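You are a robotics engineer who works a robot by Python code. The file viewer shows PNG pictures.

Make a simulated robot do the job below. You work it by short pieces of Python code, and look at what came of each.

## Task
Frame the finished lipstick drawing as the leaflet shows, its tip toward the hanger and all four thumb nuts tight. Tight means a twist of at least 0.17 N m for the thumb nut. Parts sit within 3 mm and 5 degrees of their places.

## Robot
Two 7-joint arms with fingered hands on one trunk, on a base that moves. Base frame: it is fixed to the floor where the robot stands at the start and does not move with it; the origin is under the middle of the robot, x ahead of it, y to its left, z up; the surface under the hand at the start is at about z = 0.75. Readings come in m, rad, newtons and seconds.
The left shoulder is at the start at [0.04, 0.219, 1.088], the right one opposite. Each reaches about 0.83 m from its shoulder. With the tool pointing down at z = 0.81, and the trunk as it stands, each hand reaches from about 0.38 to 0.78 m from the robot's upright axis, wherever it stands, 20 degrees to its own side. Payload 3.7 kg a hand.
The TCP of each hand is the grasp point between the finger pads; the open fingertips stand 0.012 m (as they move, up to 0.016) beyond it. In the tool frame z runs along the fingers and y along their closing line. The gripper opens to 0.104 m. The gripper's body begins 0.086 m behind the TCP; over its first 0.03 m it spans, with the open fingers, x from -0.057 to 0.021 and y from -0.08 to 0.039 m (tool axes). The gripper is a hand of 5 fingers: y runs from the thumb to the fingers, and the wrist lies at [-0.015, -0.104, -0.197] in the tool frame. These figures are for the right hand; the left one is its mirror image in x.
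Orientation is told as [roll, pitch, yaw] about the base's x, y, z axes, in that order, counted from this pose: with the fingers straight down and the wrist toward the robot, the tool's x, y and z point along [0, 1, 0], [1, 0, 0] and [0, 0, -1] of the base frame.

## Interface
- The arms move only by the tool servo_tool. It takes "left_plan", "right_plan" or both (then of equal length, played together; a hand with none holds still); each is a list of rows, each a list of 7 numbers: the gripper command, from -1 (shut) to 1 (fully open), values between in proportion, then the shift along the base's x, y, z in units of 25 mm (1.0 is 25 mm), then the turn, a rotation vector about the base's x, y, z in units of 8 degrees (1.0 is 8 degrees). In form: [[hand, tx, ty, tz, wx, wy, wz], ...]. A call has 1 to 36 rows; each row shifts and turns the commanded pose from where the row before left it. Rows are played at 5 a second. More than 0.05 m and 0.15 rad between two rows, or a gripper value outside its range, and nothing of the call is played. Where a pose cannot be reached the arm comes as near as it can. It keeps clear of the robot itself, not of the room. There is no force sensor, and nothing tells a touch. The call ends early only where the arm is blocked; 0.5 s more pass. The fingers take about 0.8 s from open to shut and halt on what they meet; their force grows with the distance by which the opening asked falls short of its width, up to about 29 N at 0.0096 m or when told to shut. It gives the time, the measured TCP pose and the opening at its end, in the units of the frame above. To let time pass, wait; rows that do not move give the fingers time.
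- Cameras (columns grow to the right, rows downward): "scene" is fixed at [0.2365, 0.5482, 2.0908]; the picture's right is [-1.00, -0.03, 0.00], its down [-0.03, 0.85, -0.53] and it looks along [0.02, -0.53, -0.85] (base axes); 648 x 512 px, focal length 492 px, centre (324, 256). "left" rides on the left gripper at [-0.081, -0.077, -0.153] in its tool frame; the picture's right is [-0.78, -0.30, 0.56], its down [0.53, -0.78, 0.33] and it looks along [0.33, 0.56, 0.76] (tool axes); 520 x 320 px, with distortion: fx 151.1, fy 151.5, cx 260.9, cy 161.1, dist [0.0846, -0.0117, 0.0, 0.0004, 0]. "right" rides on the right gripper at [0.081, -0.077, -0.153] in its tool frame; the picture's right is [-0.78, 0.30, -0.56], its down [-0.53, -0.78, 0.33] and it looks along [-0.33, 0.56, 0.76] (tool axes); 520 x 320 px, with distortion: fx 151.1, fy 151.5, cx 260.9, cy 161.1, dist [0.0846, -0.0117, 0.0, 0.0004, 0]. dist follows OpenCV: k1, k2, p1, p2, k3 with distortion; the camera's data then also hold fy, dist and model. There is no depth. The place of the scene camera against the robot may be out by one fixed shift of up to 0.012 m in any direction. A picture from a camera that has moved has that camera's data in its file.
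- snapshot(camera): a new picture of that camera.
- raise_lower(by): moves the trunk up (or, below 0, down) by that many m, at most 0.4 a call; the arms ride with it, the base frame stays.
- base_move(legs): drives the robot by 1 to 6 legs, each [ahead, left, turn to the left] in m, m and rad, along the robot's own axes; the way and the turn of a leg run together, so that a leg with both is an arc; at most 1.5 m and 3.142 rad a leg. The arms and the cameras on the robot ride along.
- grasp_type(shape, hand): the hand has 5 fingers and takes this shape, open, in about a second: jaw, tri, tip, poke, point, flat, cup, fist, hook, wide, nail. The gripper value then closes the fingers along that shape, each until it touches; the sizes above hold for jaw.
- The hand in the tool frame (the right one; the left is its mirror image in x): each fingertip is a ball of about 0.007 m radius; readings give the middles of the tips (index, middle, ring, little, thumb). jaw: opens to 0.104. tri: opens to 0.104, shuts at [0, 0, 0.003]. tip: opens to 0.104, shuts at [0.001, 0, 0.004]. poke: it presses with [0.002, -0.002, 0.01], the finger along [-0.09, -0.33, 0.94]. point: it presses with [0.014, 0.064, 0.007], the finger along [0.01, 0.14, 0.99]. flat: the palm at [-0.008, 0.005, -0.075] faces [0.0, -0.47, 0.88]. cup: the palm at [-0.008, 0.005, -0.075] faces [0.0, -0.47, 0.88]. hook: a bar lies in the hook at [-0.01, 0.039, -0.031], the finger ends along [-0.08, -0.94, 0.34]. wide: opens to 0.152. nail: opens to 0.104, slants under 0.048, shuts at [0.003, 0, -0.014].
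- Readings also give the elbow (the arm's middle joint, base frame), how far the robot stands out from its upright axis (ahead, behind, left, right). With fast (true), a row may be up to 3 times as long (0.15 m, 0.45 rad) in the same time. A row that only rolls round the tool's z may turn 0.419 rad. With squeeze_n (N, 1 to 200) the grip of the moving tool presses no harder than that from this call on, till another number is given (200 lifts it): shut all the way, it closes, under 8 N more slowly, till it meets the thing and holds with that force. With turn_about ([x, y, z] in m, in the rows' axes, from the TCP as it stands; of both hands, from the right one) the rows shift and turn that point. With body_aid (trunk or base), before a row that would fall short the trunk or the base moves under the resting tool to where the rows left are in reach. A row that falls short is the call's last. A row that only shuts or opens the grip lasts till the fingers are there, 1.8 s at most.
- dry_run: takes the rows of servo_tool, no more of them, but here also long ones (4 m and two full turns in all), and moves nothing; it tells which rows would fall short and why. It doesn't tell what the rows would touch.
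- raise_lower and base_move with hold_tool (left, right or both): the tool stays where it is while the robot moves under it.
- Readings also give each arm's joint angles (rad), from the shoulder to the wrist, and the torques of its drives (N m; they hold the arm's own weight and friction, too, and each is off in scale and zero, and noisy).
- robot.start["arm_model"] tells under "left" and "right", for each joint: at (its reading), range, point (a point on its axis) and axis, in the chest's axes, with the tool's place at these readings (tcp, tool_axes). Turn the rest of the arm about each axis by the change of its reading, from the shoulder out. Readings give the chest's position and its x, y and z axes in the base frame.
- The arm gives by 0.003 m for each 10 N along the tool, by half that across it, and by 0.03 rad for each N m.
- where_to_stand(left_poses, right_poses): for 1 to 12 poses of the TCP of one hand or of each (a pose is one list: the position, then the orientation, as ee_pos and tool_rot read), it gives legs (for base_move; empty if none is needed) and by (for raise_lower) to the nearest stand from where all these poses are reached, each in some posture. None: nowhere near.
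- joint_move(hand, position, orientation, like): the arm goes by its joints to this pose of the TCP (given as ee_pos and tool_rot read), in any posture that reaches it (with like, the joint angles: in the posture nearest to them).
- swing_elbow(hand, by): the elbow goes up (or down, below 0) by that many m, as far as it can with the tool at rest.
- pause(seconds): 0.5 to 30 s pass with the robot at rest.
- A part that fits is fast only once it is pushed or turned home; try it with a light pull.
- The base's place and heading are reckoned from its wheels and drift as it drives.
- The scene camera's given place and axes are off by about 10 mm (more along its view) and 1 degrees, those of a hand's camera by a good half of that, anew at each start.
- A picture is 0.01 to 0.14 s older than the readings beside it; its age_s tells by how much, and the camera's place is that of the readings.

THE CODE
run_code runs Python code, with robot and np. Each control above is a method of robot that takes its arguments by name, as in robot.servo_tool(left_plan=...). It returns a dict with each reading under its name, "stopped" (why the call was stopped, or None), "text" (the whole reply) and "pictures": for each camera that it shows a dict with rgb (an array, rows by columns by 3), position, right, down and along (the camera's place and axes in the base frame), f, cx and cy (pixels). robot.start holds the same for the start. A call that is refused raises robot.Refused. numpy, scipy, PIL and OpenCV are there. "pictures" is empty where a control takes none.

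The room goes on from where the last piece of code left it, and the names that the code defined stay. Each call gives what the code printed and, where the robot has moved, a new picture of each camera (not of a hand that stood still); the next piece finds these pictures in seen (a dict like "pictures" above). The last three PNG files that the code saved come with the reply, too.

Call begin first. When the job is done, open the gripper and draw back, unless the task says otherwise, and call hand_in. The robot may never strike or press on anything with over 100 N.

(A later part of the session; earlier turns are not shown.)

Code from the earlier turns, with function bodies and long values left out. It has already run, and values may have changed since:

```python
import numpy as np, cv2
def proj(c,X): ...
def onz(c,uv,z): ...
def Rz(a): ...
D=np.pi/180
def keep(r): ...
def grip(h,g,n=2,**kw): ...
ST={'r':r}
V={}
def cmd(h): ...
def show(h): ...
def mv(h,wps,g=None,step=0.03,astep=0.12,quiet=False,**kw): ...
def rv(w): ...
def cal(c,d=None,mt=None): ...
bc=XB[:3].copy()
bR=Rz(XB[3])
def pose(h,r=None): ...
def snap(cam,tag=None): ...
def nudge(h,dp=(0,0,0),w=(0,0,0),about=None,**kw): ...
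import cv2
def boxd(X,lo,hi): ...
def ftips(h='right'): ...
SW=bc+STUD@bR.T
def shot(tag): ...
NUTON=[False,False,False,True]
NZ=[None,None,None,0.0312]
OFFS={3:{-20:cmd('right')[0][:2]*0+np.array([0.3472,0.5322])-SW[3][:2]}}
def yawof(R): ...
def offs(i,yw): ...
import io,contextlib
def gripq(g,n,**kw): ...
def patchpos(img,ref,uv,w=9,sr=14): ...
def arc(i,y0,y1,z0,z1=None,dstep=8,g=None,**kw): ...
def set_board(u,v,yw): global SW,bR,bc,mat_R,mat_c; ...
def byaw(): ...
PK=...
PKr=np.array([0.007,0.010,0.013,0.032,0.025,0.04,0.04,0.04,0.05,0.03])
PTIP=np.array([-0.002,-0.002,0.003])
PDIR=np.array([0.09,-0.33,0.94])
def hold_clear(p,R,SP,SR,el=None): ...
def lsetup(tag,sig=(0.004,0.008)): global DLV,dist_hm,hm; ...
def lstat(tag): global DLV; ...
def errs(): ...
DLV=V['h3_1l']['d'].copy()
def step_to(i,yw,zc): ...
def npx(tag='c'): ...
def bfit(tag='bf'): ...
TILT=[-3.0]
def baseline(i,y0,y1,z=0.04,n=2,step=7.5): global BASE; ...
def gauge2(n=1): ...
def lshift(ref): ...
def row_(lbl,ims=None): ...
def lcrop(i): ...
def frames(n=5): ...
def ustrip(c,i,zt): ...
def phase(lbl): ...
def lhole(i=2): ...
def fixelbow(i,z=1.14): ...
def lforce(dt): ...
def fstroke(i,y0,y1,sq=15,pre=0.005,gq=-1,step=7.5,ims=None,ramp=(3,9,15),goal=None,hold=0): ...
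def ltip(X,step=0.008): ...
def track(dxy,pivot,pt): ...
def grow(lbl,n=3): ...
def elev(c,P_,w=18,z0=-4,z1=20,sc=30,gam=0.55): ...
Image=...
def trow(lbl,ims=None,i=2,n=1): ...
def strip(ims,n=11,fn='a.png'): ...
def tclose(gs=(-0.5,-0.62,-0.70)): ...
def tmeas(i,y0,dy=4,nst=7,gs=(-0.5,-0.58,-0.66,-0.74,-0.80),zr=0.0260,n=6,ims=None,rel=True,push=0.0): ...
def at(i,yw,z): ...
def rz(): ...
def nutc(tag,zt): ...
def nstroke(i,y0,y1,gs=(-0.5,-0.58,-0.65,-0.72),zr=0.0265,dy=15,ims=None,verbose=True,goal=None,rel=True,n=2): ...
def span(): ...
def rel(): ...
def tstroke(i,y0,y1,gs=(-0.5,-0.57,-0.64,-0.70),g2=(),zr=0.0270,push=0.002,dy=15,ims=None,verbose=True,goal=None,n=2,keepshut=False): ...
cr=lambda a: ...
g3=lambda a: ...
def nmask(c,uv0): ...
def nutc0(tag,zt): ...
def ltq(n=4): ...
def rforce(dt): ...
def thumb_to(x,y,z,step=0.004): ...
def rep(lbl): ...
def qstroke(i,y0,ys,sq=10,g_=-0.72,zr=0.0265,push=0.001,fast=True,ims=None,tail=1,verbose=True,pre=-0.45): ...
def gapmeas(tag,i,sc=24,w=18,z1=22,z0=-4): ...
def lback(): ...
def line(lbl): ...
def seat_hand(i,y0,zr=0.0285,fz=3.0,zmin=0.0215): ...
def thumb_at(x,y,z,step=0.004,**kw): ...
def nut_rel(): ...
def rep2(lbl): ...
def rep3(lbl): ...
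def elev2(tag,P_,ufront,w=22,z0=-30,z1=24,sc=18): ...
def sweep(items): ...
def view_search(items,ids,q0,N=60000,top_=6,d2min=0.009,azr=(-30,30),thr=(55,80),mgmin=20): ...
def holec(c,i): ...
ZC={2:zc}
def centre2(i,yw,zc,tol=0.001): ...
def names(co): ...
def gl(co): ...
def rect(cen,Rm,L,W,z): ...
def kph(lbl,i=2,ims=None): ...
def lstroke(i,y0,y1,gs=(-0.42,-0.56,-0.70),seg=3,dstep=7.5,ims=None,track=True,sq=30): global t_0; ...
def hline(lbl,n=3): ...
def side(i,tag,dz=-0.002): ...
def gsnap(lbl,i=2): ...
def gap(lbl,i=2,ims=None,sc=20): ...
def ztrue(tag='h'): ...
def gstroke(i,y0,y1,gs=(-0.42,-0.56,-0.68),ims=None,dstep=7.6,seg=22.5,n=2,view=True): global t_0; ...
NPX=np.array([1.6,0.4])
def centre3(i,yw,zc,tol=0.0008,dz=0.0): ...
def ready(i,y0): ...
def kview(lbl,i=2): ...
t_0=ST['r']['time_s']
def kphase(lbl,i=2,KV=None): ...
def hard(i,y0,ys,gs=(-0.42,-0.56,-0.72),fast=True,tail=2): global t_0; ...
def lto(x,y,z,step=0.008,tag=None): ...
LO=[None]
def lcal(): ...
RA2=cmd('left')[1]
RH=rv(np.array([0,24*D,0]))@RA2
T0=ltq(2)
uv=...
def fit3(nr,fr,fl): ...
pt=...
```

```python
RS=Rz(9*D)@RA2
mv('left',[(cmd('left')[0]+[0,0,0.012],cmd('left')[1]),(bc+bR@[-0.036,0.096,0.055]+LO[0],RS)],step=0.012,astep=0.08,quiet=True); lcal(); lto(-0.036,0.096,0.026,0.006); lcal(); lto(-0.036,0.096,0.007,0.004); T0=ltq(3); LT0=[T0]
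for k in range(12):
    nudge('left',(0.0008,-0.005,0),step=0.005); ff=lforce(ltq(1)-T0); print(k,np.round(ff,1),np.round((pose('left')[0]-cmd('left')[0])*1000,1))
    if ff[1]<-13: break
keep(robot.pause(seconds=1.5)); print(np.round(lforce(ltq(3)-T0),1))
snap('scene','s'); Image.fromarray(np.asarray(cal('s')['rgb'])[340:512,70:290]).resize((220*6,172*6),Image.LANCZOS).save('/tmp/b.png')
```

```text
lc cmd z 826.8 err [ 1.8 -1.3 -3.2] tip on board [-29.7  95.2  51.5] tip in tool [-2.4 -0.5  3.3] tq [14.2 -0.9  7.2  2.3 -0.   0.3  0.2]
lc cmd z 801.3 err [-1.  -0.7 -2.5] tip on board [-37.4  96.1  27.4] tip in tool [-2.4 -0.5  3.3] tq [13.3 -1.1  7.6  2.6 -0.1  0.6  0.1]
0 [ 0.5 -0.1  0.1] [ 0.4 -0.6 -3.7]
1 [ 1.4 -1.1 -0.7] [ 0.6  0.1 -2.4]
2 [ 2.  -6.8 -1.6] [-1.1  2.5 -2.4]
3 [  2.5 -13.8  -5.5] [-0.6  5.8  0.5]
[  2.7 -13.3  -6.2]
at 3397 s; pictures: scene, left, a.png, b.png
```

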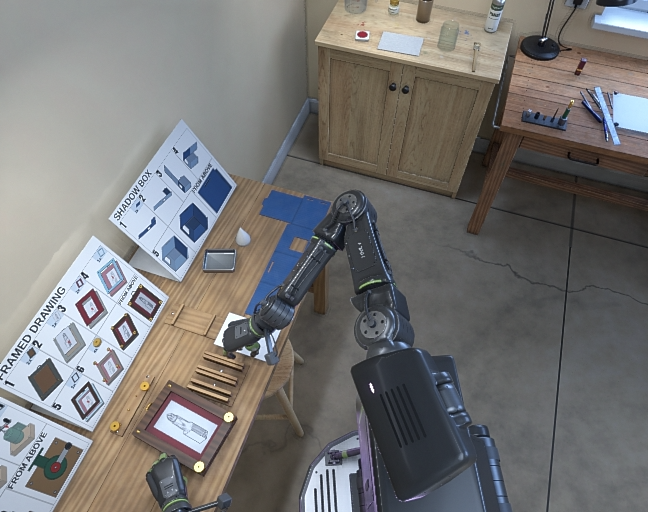

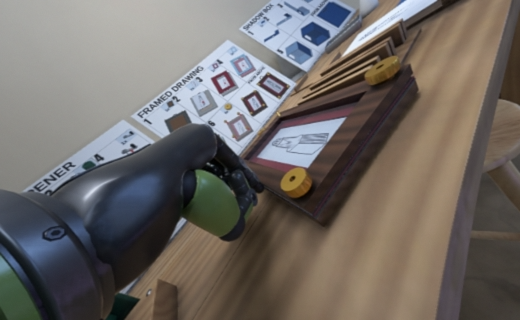

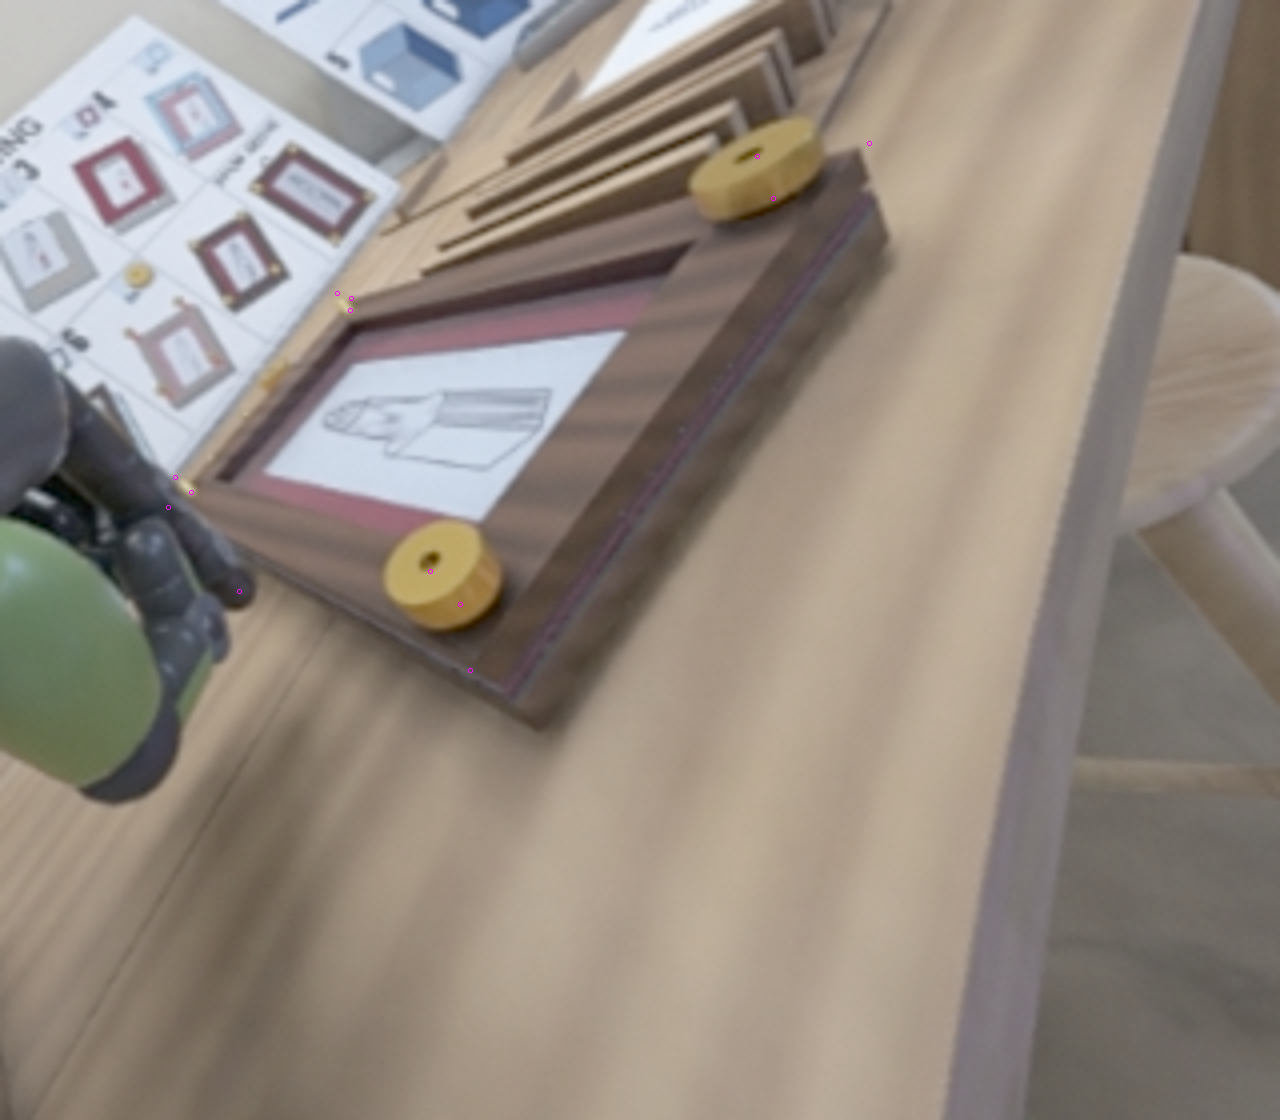

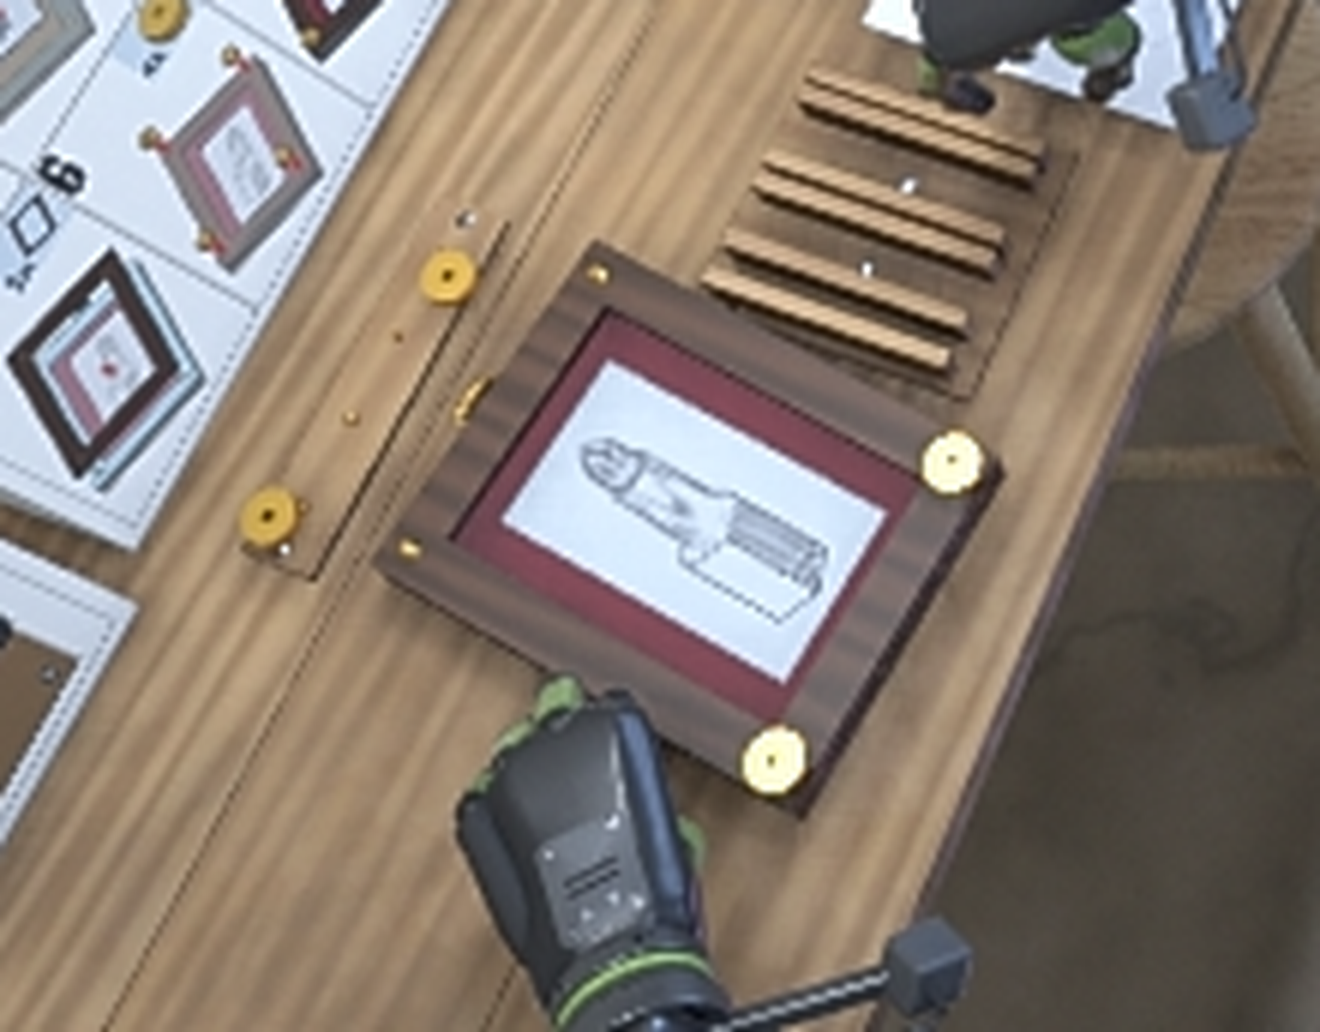

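```python
nudge('left',(0.0005,-0.003,-0.001),step=0.003); keep(robot.pause(seconds=1.0)); print(np.round(lforce(ltq(3)-T0),1))
snap('scene','s'); fit3((951,463),(597,273),(409,548)); lstat('held')
m_=np.mean(list(OFFS[2].values()),0)
for kk in OFFS[2]: OFFS[2][kk]=OFFS[2][kk]-m_+np.array([0.001,-0.004])
mv('right',[at(2,30,0.11),at(2,30,0.06)],step=0.02,astep=0.12,quiet=True,g=-0.3); fixelbow(2)
ready(2,52.5)
def map3(i,y0,y1,n=1,step=7.5):
    zc=ZC[i]; ys=np.arange(y0,y1-0.1,-step); OFFS[i]={float(y_):offs(i,y_) for y_ in ys}
    for rep_ in range(n):
        yc=yawof(cmd('right')[1]); step_to(i,yc,zc+0.004); arc(i,yc,y0+step,zc+0.004); E_=[]; Z_=[]
        for y_ in ys:
            step_to(i,y_,zc); n1,a1=npx(); assert 220<a1<420; E_.append((cmd('right')[1]@np.r_[(n1-NPX)/1000,0])[:2]); Z_.append(rz()*1000)
        E_=np.array(E_); S_=np.array([E_[max(0,k-1):k+2].mean(0) for k in range(len(E_))])
        for y_,e in zip(ys,S_): OFFS[i][float(y_)]=OFFS[i][float(y_)]+(1.0 if rep_==0 else 0.6)*e
        print('e',np.round(E_.T*1000,1).tolist(),'read',np.round(Z_,1).tolist())
    print({k:np.round(v*1000,1).tolist() for k,v in OFFS[i].items()})
map3(2,52.5,-7.5,2)
```

```text
[  3.2 -12.4  -5.2]
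   board [467.9 443.6] yaw -0.80 n [46] med 0.2
   studs moved [[-2.6, 1.3], [3.9, 1.1], [3.6, -8.1], [-2.9, -7.9]]
   board [467.9 443.6] yaw -0.80 n [46] med 0.2
   studs moved [[-0.0, 0.0], [-0.0, 0.0], [-0.0, -0.0], [-0.0, -0.0]]
held cmd z 779.9 err [-0.6  3.9 -0.2] tip on board [-25.4  84.1   6.8] tip in tool [-2.4 -0.5  3.3] tq [11.3 -7.9  5.4  6.8  0.   2.1  0.3]
   elbow [0.358 0.081 1.146] err [2.  2.6 2.6] [ 1.45  0.84 -2.09  2.22  0.42 -1.33  1.94] 1181.8
e [[-0.0, 1.0, 1.4, 1.4, 1.1, 1.8, 3.1, 2.8, 3.8], [0.2, 0.7, 1.3, 1.7, 2.0, 2.0, 2.1, 1.4, 1.8]] read [29.4, 29.1, 28.7, 28.6, 28.8, 29.2, 27.7, 28.7, 27.4]
e [[-0.4, 0.3, -0.0, 0.5, 0.1, 0.2, -0.6, -0.4, -1.8], [-1.0, -0.5, -0.1, 0.2, 0.2, -0.5, 1.2, 0.1, 0.0]] read [30.0, 29.1, 29.4, 29.0, 28.7, 28.6, 27.4, 30.4, 29.8]
{52.5: [-1.6, -5.1], 45.0: [-1.3, -5.4], 37.5: [-0.7, -5.8], 30.0: [-1.0, -5.3], 22.5: [-0.7, -6.0], 15.0: [-1.3, -5.2], 7.5: [-1.4, -6.0], 0.0: [-1.4, -5.2], -7.5: [-0.9, -5.7]}
at 3429 s; pictures: scene, right, left, a.png
```

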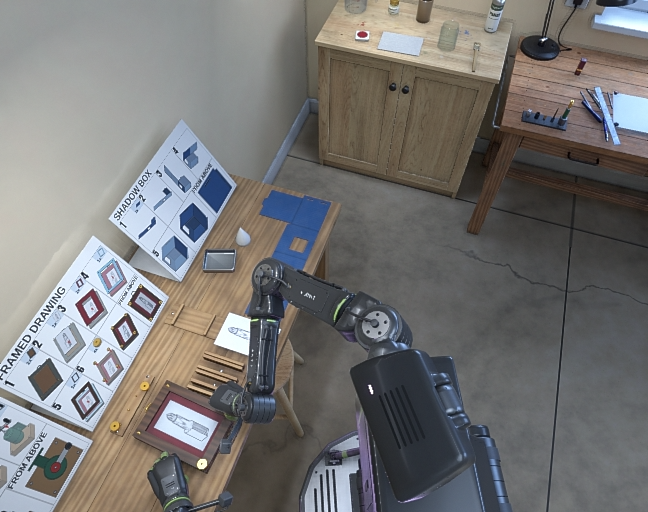

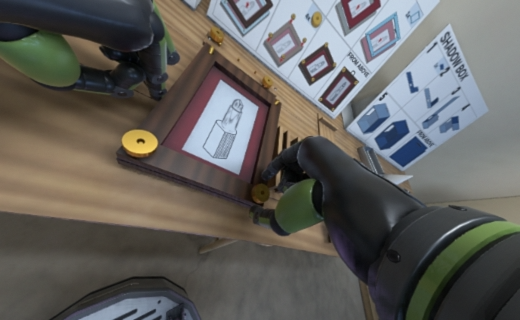

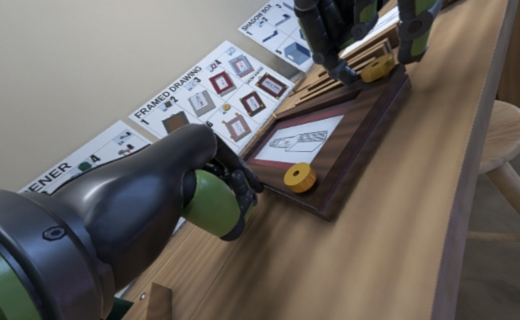

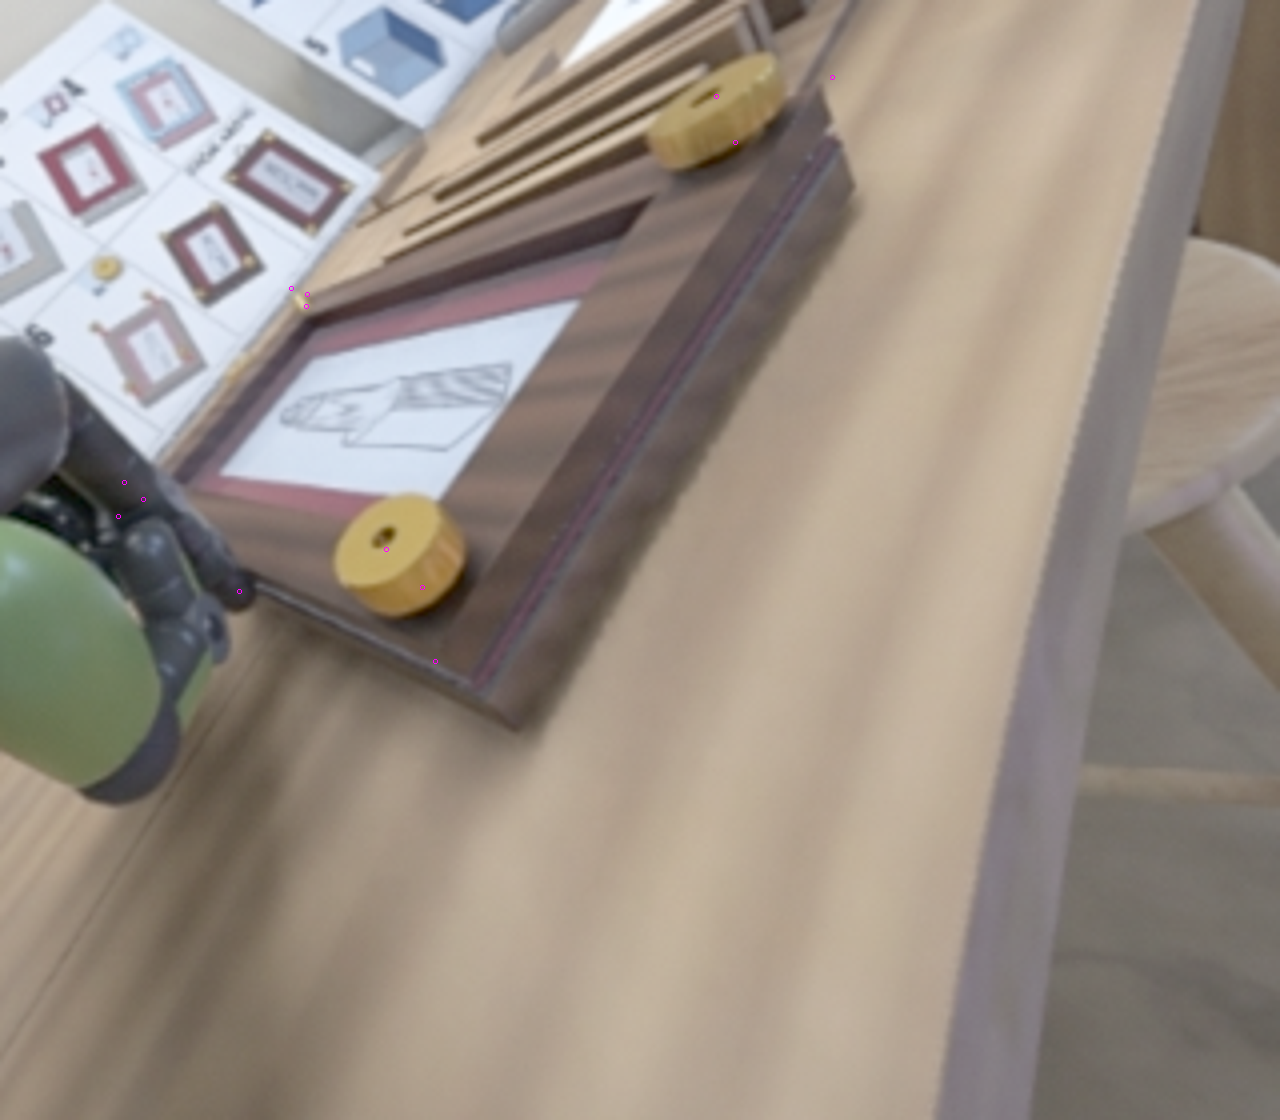

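```python
mv('right',[at(2,-7.5,0.05)],step=0.006,quiet=True); arc(2,-7.5,22.5,0.05)
for k in range(5):
    nudge('left',(0.0003,-0.003,0),step=0.003); keep(robot.pause(seconds=1.0)); ff=lforce(ltq(2)-LT0[0]); print(np.round(ff,1),np.round((pose('left')[0]-cmd('left')[0])*1000,1))
    if ff[1]<-18: break
keep(robot.pause(seconds=2.0)); ff=lforce(ltq(2)-LT0[0]); print(np.round(ff,1))
set_board(0.468,0.441,2.5*D); bfit(); bfit()
ready(2,45); H=[]
for y in (45,30,15,0):
    arc(2,yawof(cmd('right')[1]),y,ZC[2]) if y!=45 else None; H.append(ztrue()); print(y,'read %.1f true %.1f'%(rz()*1000,H[-1]*1000),np.round(npx()[0],1))
```

```text
[  3.1 -11.6  -4.7] [ 0.5  3.9 -0.4]
[  3.9 -11.5  -5.3] [-1.1  5.  -1.2]
[  2.5 -16.1  -6.7] [1.1 8.  0.6]
[  3.  -20.6 -10.4] [1.4 8.5 2.3]
[  3.  -20.6 -10.6]
   board [468.2 438.9] yaw 4.24 n [42] med 0.22
   studs moved [[-2.1, 0.7], [2.0, 0.9], [2.4, -4.8], [-1.7, -5.1]]
   board [468.2 438.9] yaw 4.24 n [42] med 0.23
   studs moved [[0.0, -0.0], [0.0, -0.0], [0.0, 0.0], [0.0, 0.0]]
45 read 28.3 true 29.3 [1.8 0.4]
30 read 29.0 true 27.9 [3.  0.9]
15 read 28.8 true 28.2 [ 2.  -0.1]
0 read 28.6 true 27.6 [ 1.6 -0.1]
at 3451 s; pictures: scene, right, left
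```

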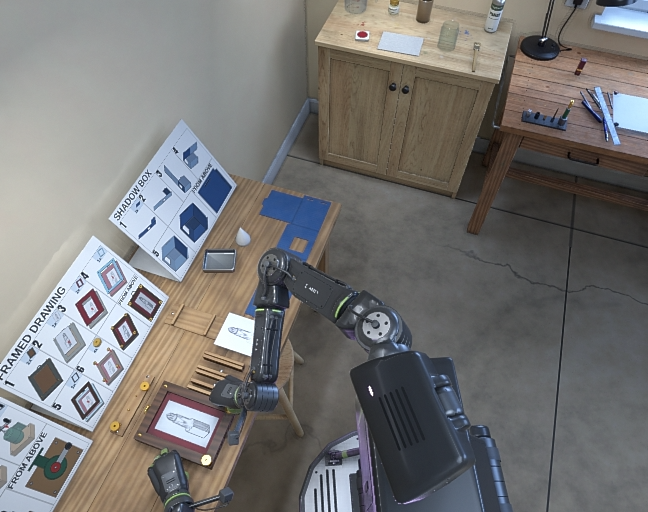

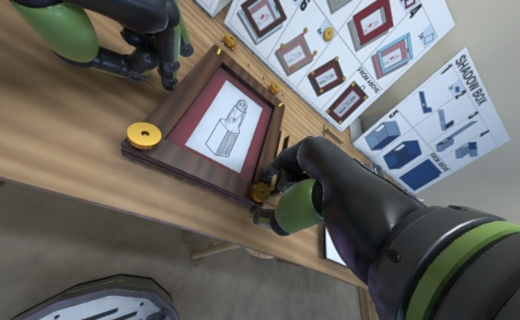

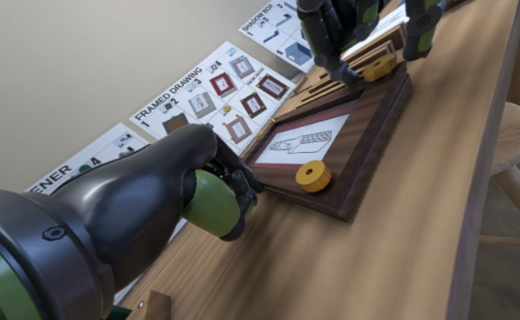

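```python
ZC[2]=0.0267
mv('right',[at(2,0,0.04)],step=0.005,quiet=True); baseline(2,45,0,n=1)
def tight(i,y0,y1,gs=(-0.42,-0.56,-0.66,-0.76),dy=7.5,n=2,goal=0.26,lim=2.5,hold=6,back=True):
    global t_0
    n0=ready(i,y0); t_0=ST['r']['time_s']
    for g_ in gs: gripq(g_,1,squeeze_n=30)
    n1,_=hline('shut',2); why='end'; M=[]; y=y0; held=None
    if np.hypot(*(n1-n0))>3 or rz()>0.0315: why='badgrip'
    n0=n1
    while why=='end' and y>y1+0.1:
        y2=max(y-dy,y1); arc(i,y,y2,ZC[i],dstep=7.6); y=y2; F=ftips()*1000; print('      bend %4.1f'%(F[0,0]-F[4,0]),end=''); n1,mz=hline('y%.0f'%y,n); M.append(mz)
        if np.hypot(*(n1-n0))>lim or rz()>0.0315 or ST['r']['stopped']: why='drift'
        elif len(M)>1 and np.mean(M[-2:])>goal: why='goal'
    if why!='drift' and M and np.mean(M[-2:])>0.1 and hold:
        L_=[]
        for k in range(hold):
            keep(robot.pause(seconds=0.5)); L_.append(gauge2()[5])
            if np.hypot(*(npx()[0]-n0))>lim+0.7: break
        held=np.mean(L_); print('      held',np.round(L_,2),'mean %.3f'%held)
    gripq(-0.5,1); gripq(-0.3,1); hline('open',3); print(why,np.round(M,2)); return why,M,held
tight(2,45,0)
```

```text
baseline sd [0.454 0.39  0.249 0.298 0.053 0.048 0.041]
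    shut  t 3.9 nut [ 9.  -3.8] span 28.3 open 15.4 read 36.5 ye -0.24 Mz 0.02 F [ 2.   4.8 20.1] tips [[0.9, 13.7, 4.9], [-2.2, -14.6, 2.7]]
    open  t 6.3 nut [2.4 0.3] span 50.7 open 37.0 read 29.9 ye -0.12 Mz 0.01 F [0.  0.  0.1] tips [[0.5, 24.9, 3.9], [0.2, -25.8, 3.0]]
badgrip []
at 3472 s; pictures: scene, right
```

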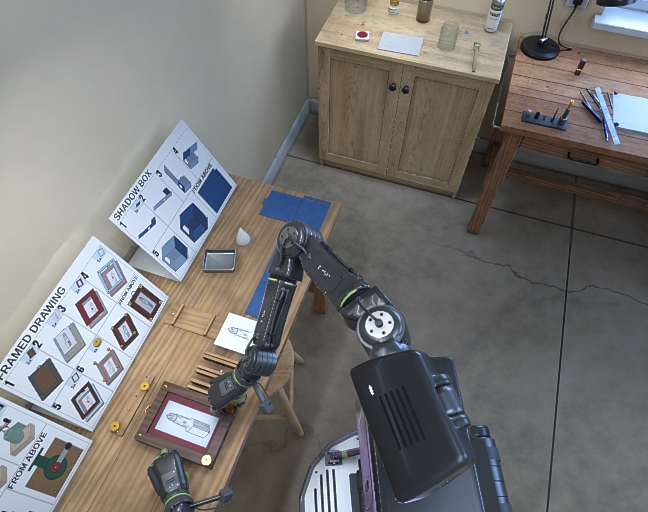

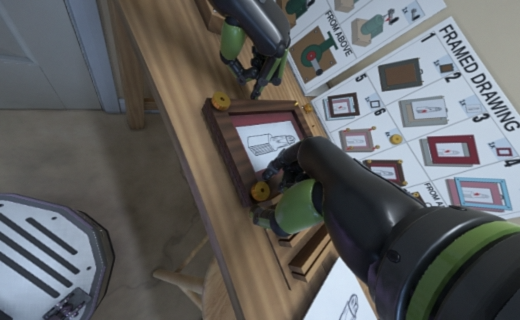

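```python
import time, inspect
show('right'); show('left')
print(ZC,NZ,OFFS,TILT,NPX,NUTON,SW)
```

```text
right p [0.3788 0.3613 0.796 ] rpy [ 0.1 -1.4 44.9] err [ 2.6  1.   3.2  0.3 -0.2 -0.1] open 0.037 q [ 1.3   1.07 -1.98  2.13  0.33 -0.81  1.34] t 3472.3
left p [0.4433 0.5226 0.7807] rpy [  3.3 -29.3 -39.5] err [ 0.1  8.6  0.8  0.3 -0.2  0.9] open 0.0002 q [ 1.09  0.3  -1.74  1.19 -0.07  0.1   1.2 ] t 3472.3
{2: 0.0267} [None, None, 0.029, np.float64(0.02751305)] {3: {-20: array([0.0021, 0.0002]), 40: array([0.002 , 0.0011]), 120: array([0.0009, 0.0018]), 115: array([0.0002, 0.0002])}, 2: {52.5: array([-0.0018, -0.0039]), 45.0: array([-0.0015, -0.0043]), 37.5: array([-0.0008, -0.0047]), 30.0: array([-0.0012, -0.0042]), 22.5: array([-0.0009, -0.0048]), 15.0: array([-0.0015, -0.004 ]), 7.5: array([-0.0015, -0.0049]), 0.0: array([-0.0016, -0.0041]), -7.5: array([-0.001 , -0.0045])}} [-1.0] [1.6 0.4] [False, False, True, True] [[0.5586 0.5133 0.7661]
 [0.5686 0.3787 0.7661]
 [0.3777 0.3645 0.7661]
 [0.3677 0.4992 0.7661]]
at 3472 s; pictures: none, as the robot has not moved
```

```python
n0=ready(2,45); print(n0, 'read',rz()*1000,'ztrue',ztrue()*1000, ztrue()*1000); print(lforce(ltq(2)-LT0[0])); print(ftips()*1000); print(gauge2(3))
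```

```text
[1.2615 0.4945] read 30.071427571245145 ztrue 29.34846582085948 29.525167018261357
[  2.4498 -20.2035 -10.2036]
[[  0.5  24.9   3.9]
 [ -9.   -4.2 -47. ]
 [-24.7  -5.8 -56.6]
 [-35.8  -8.4 -62.2]
 [  0.2 -25.8   3. ]]
[ 0.0358  0.2227  0.6073  0.003   0.0016 -0.0078]
at 3476 s; pictures: scene
```

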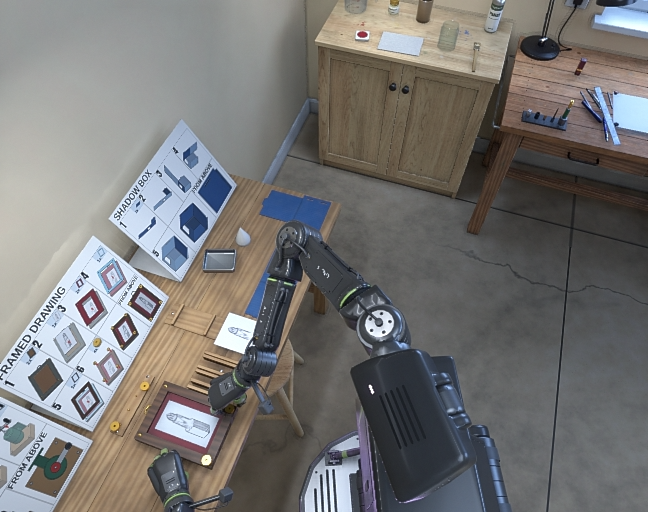

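```python
ZC[2]=0.0250
n0=ready(2,45); print(n0,'read',rz()*1000,'ztrue',ztrue()*1000, ztrue()*1000, errs()); print(ftips()[[0,4]]*1000, gauge2(3))
```

```text
[1.855  0.7061] read 26.37142757124511 ztrue 28.493095545254477 28.504995840458626 (array([1.5439, 1.7901, 1.3714]), array([ 0.2247, -0.4678, -0.0094]))
[[  0.5  24.9   3.9]
 [  0.2 -25.8   3. ]] [-0.1138  0.4093  0.461   0.005   0.0036  0.0127]
at 3479 s; pictures: scene
```

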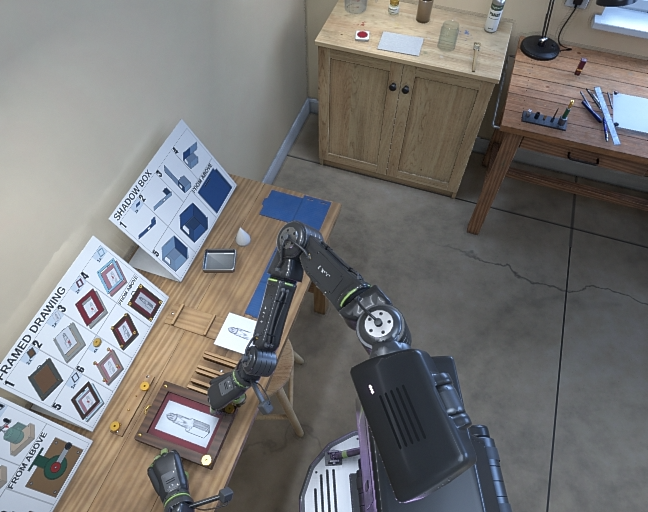

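```python
ZC[2]=0.0245
n0=ready(2,45); print(n0,'read',rz()*1000,'ztrue',ztrue()*1000)
r_=tight(2,45,0,gs=(-0.42,-0.56,-0.68),dy=15,n=2)
```

```text
[1.5641 0.4661] read 25.671427571245076 ztrue 27.22152478728446
    shut  t 3.0 nut [13.4 -6. ] span 15.2 open 14.7 read 35.7 ye -0.01 Mz 0.01 F [ 7.3  3.7 23. ] tips [[2.1, 5.1, 0.7], [-0.4, -10.1, 1.1]]
    open  t 5.7 nut [0.9 0.2] span 51.0 open 35.3 read 25.7 ye 0.11 Mz 0.01 F [ 0.1 -0.3 -1.2] tips [[-0.2, 24.6, 4.3], [-0.3, -26.4, 2.3]]
badgrip []
at 3489 s; pictures: scene
```

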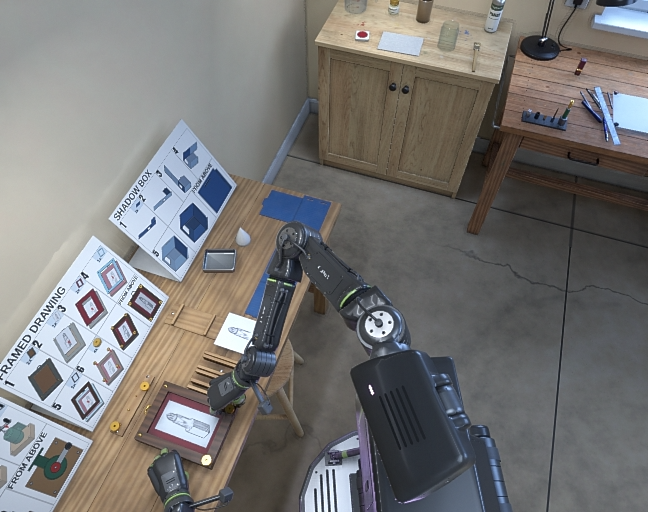

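```python
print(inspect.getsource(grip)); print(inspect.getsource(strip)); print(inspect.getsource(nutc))
n0=ready(2,45); t_0=ST['r']['time_s']; print('ztrue',ztrue()*1000); hline('open',1); ims_=[]
def _im():
    return snap('right','c') if False else None
for g_ in (-0.42,-0.5,-0.56,-0.62):
    gripq(g_,1,squeeze_n=30); hline('%.2f'%g_,1); keep(robot.pause(seconds=0.5)); hline('  ..',1)
    if rz()>0.029: break
print(V['c'].keys())
```

```text
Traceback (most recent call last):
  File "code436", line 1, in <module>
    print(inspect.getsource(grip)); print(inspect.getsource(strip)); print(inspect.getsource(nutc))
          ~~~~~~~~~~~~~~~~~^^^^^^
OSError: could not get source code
at 3489 s; pictures: none, as the robot has not moved
```

```python
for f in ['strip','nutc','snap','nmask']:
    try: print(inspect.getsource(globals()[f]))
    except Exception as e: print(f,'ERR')
n0=ready(2,45); t_0=ST['r']['time_s']; print('ztrue',ztrue()*1000); hline('open',1)
for g_ in (-0.42,-0.5,-0.56,-0.62):
    gripq(g_,1,squeeze_n=30); hline('%.2f'%g_,1); keep(robot.pause(seconds=0.5)); hline('  ..',1)
    if rz()>0.029: break
print(V['c'].keys())
```

```text
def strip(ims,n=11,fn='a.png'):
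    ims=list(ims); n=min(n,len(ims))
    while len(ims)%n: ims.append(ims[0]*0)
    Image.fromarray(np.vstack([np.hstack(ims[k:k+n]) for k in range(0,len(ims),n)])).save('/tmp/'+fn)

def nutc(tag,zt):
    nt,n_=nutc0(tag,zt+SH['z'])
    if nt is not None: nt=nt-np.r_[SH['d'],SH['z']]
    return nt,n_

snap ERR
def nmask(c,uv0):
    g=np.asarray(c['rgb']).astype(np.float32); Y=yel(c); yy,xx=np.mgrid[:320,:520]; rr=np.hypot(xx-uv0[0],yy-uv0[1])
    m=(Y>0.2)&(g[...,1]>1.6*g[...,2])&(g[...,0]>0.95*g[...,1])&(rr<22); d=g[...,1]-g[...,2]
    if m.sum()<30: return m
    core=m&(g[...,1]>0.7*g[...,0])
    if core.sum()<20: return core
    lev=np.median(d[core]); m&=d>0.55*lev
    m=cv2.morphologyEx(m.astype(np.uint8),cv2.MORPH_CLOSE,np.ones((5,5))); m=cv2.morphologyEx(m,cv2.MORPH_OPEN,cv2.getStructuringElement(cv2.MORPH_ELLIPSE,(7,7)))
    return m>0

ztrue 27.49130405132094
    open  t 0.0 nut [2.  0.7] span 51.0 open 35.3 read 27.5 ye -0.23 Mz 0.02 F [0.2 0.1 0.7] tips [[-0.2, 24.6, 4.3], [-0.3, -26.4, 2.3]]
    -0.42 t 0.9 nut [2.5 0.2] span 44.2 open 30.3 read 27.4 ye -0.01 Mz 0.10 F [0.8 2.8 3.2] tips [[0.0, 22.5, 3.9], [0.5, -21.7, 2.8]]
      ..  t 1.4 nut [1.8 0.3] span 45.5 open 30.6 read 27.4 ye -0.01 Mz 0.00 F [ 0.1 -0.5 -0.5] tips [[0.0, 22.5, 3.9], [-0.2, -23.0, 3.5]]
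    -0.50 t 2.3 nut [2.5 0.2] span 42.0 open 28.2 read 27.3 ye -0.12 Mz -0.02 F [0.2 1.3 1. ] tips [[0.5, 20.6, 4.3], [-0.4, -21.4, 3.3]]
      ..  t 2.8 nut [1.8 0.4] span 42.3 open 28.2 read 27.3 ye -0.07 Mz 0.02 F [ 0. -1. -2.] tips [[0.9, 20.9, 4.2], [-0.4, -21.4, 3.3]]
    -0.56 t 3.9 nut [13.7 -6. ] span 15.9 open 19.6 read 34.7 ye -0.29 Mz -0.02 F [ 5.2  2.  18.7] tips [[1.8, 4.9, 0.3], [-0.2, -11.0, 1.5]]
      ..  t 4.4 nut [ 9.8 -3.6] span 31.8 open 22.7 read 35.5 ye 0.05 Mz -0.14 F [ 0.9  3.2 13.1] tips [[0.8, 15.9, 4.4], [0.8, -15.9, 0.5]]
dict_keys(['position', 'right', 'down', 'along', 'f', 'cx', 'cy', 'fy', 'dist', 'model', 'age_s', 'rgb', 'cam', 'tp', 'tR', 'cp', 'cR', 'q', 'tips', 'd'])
at 3495 s; pictures: scene, right
```

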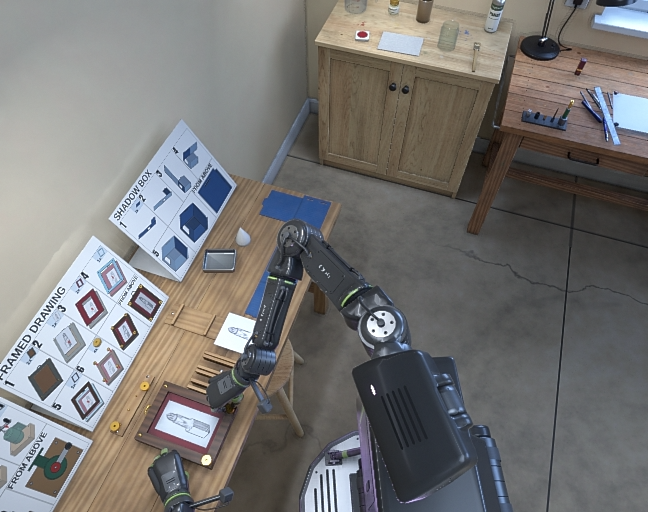

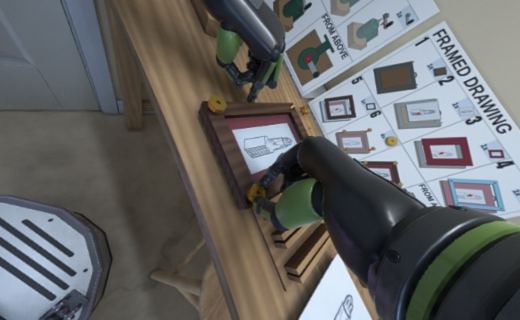

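```python
rel(); n0=ready(2,45); t_0=ST['r']['time_s']; hline('open',1)
def crop_(c,P,half=30,s=8):
    uv=proj(c,np.array(P)); u,v=np.ravel(uv)[:2]; im=np.asarray(c['rgb']); M=np.array([[s,0,-(u-half)*s],[0,s,-(v-half)*s]],float)
    return cv2.warpAffine(im,M,(2*half*s,2*half*s),flags=cv2.INTER_CUBIC)
ims_=[]
for g_ in (-0.3,-0.42,-0.5):
    if g_<-0.3: gripq(g_,1,squeeze_n=30)
    keep(robot.pause(seconds=0.5)); hline('%.2f'%g_,1); shot('h'); P=SW[2]+[0,0,0.025]
    ims_.append(np.vstack([crop_(cal('h'),P,28,8),crop_(cal('hl'),P,28,8)]))
Image.fromarray(np.hstack(ims_)).save('/tmp/a.png')
```

```text
open  t 0.0 nut [0.8 0.7] span 52.4 open 36.1 read 26.8 ye -0.01 Mz 0.02 F [-0.2  0.7  0.8] tips [[0.1, 26.0, 3.6], [-0.8, -26.4, 2.4]]
    -0.30 t 0.5 nut [1.  0.4] span 52.4 open 36.1 read 26.8 ye -0.01 Mz 0.02 F [ 0.  -0.3 -0.6] tips [[0.1, 26.0, 3.6], [-0.8, -26.4, 2.4]]
    -0.42 t 2.1 nut [1.8 0.2] span 44.2 open 30.2 read 27.0 ye 0.11 Mz -0.04 F [-0.4 -0.3 -0.3] tips [[0.8, 22.3, 3.2], [-0.1, -21.9, 2.7]]
    -0.50 t 3.8 nut [1.2 0.4] span 39.5 open 25.9 read 26.1 ye -0.18 Mz 0.13 F [0.6 1.8 2.2] tips [[-0.5, 19.7, 3.8], [0.2, -19.8, 2.9]]
at 3502 s; pictures: scene, right, a.png
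```

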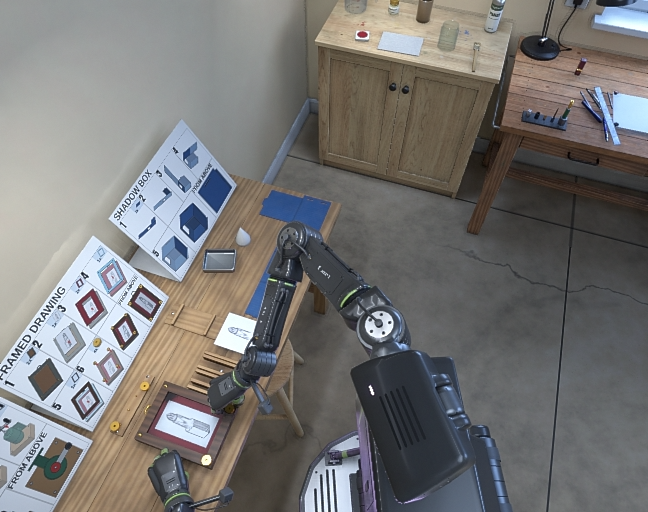

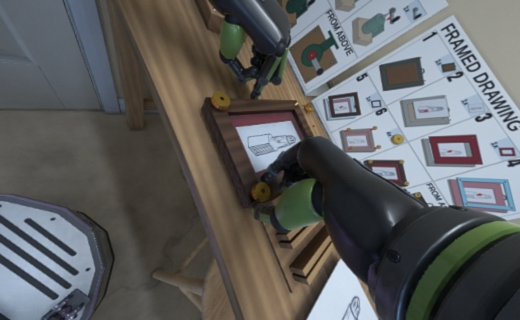

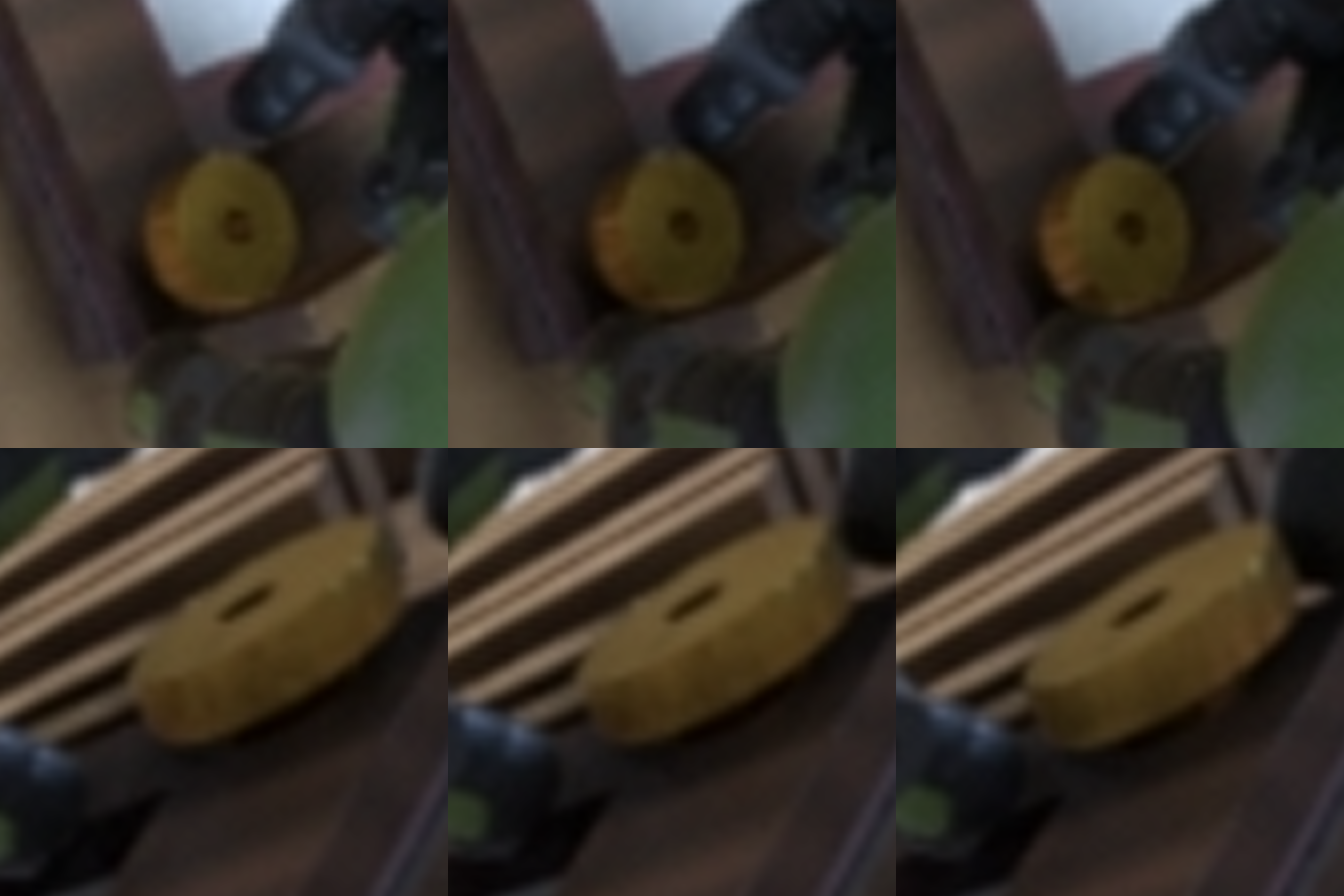

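```python
def sview(tag='h',i=2,half=(60,40),s=6,marks=False):
    c=cal(tag+'l'); P=SW[i]+[0,0,0.023]; uv=np.ravel(proj(c,P))[:2]; uv2=np.ravel(proj(c,P+[0,0,0.01]))[:2]; d=uv2-uv; a=np.arctan2(d[0],-d[1])
    Rm=np.array([[np.cos(a),np.sin(a)],[-np.sin(a),np.cos(a)]])*s; M=np.c_[Rm,np.array(half)*s-Rm@uv]
    im=cv2.warpAffine(np.asarray(c['rgb']),M,(2*half[0]*s,2*half[1]*s),flags=cv2.INTER_CUBIC); im=(255*(im/255.)**0.6).astype(np.uint8)
    if marks:
        p,R=pose('right')
        for k in (0,4):
            q=p+R@ftips()[k]; w=M@np.r_[np.ravel(proj(c,q))[:2],1]; w2=M@np.r_[np.ravel(proj(c,q+[0,0,0.007]))[:2],1]; cv2.circle(im,tuple(int(x) for x in w),int(np.linalg.norm(w2-w)),(255,0,0),1)
        for z in (0.018,0.0273):
            pts=[M@np.r_[np.ravel(proj(c,SW[i]+[0.0112*np.cos(t),0.0112*np.sin(t),z]))[:2],1] for t in np.linspace(0,2*np.pi,40)]; cv2.polylines(im,[np.int32(pts)],True,(0,255,255),1)
    return im
Image.fromarray(np.vstack([sview(half=(70,40),s=8),sview(half=(70,40),s=8,marks=True)])).save('/tmp/a.png'); print(cal('hl')['position'],SW[2])
Image.fromarray(np.asarray(cal('hl')['rgb'])).resize((1040,640)).save('/tmp/b.png')
```

```text
[0.2823 0.5371 0.8663] [0.3777 0.3645 0.7661]
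at 3502 s; pictures: a.png, b.png
```

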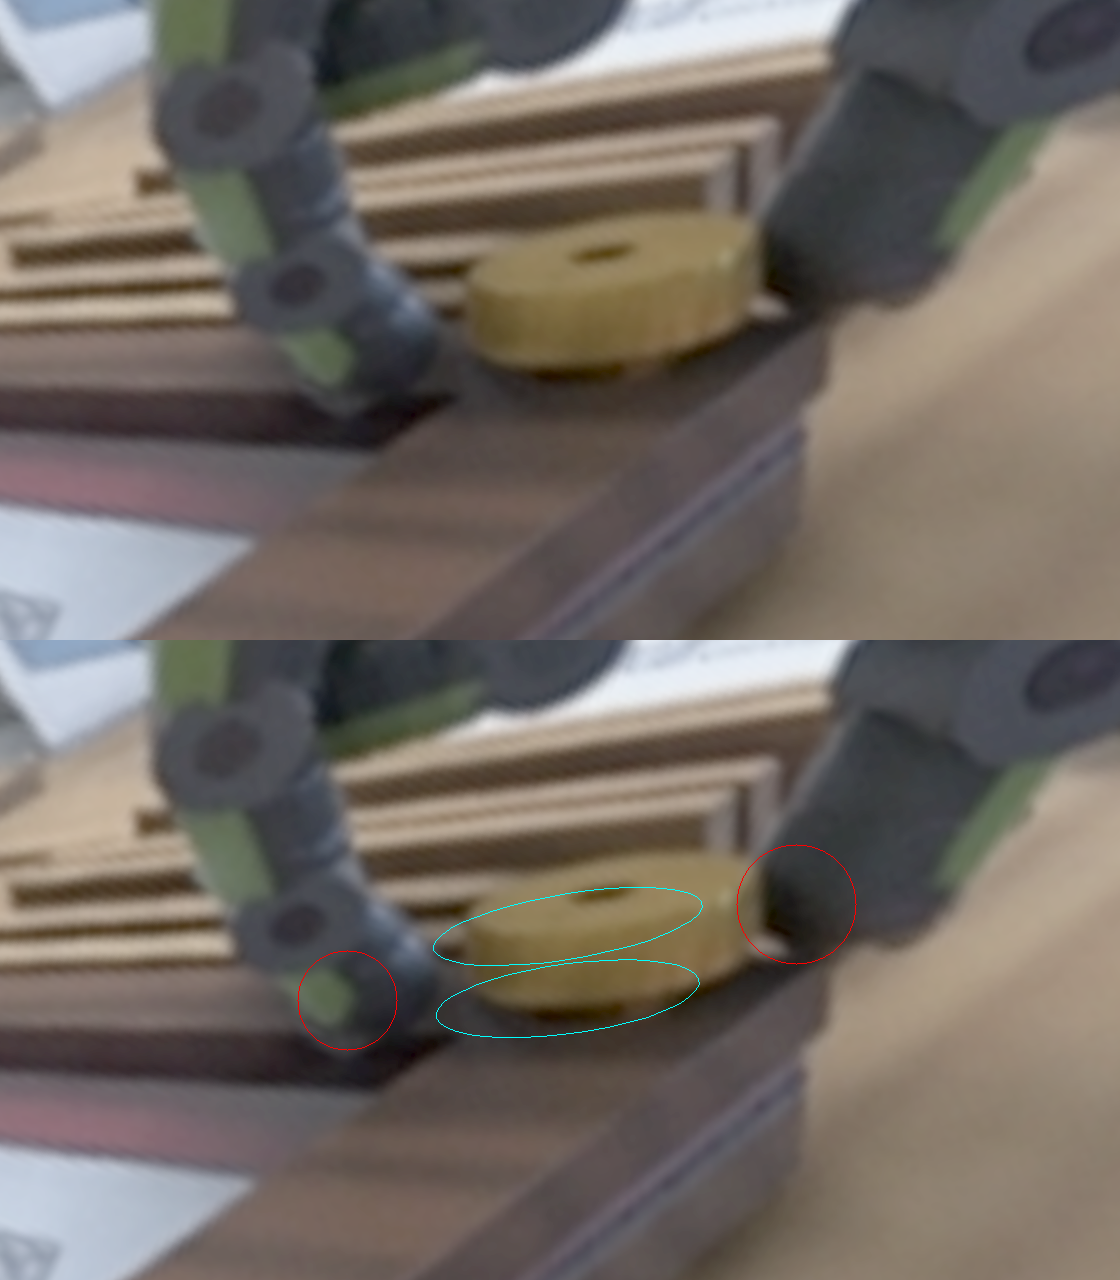

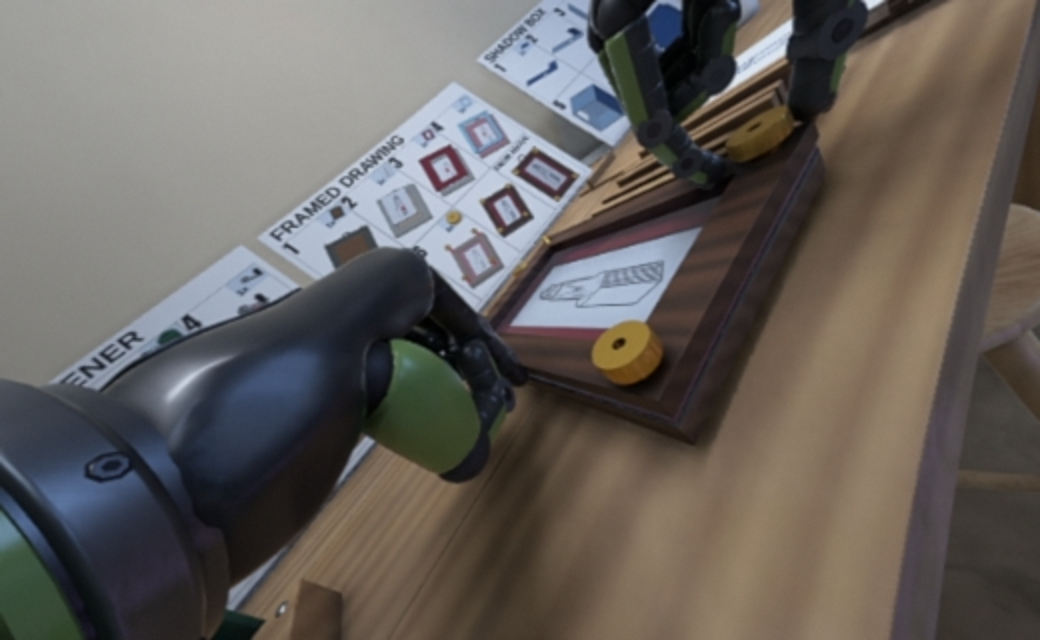

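```python
ims_=[]
for g_ in (-0.56,-0.62,-0.68):
    gripq(g_,1,squeeze_n=30); hline('%.2f'%g_,1); shot('h'); ims_.append(sview(half=(60,32),s=6)); keep(robot.pause(seconds=0.5)); hline('  ..',1); shot('h'); ims_.append(sview(half=(60,32),s=6))
    if rz()>0.030: break
strip(ims_,2)
```

```text
-0.56 t 4.5 nut [ 3.  -0.5] span 29.0 open 22.8 read 28.1 ye -0.29 Mz -0.02 F [ 4.7 -1.2  5.8] tips [[1.2, 12.1, 3.7], [-1.1, -16.9, 1.6]]
      ..  t 5.0 nut [13.6 -7.3] span 23.9 open 19.8 read 33.6 ye -0.07 Mz 0.17 F [ 5.9  0.2 15.1] tips [[1.7, 10.4, 1.8], [0.4, -13.5, 0.9]]
at 3503 s; pictures: scene, right, a.png
```

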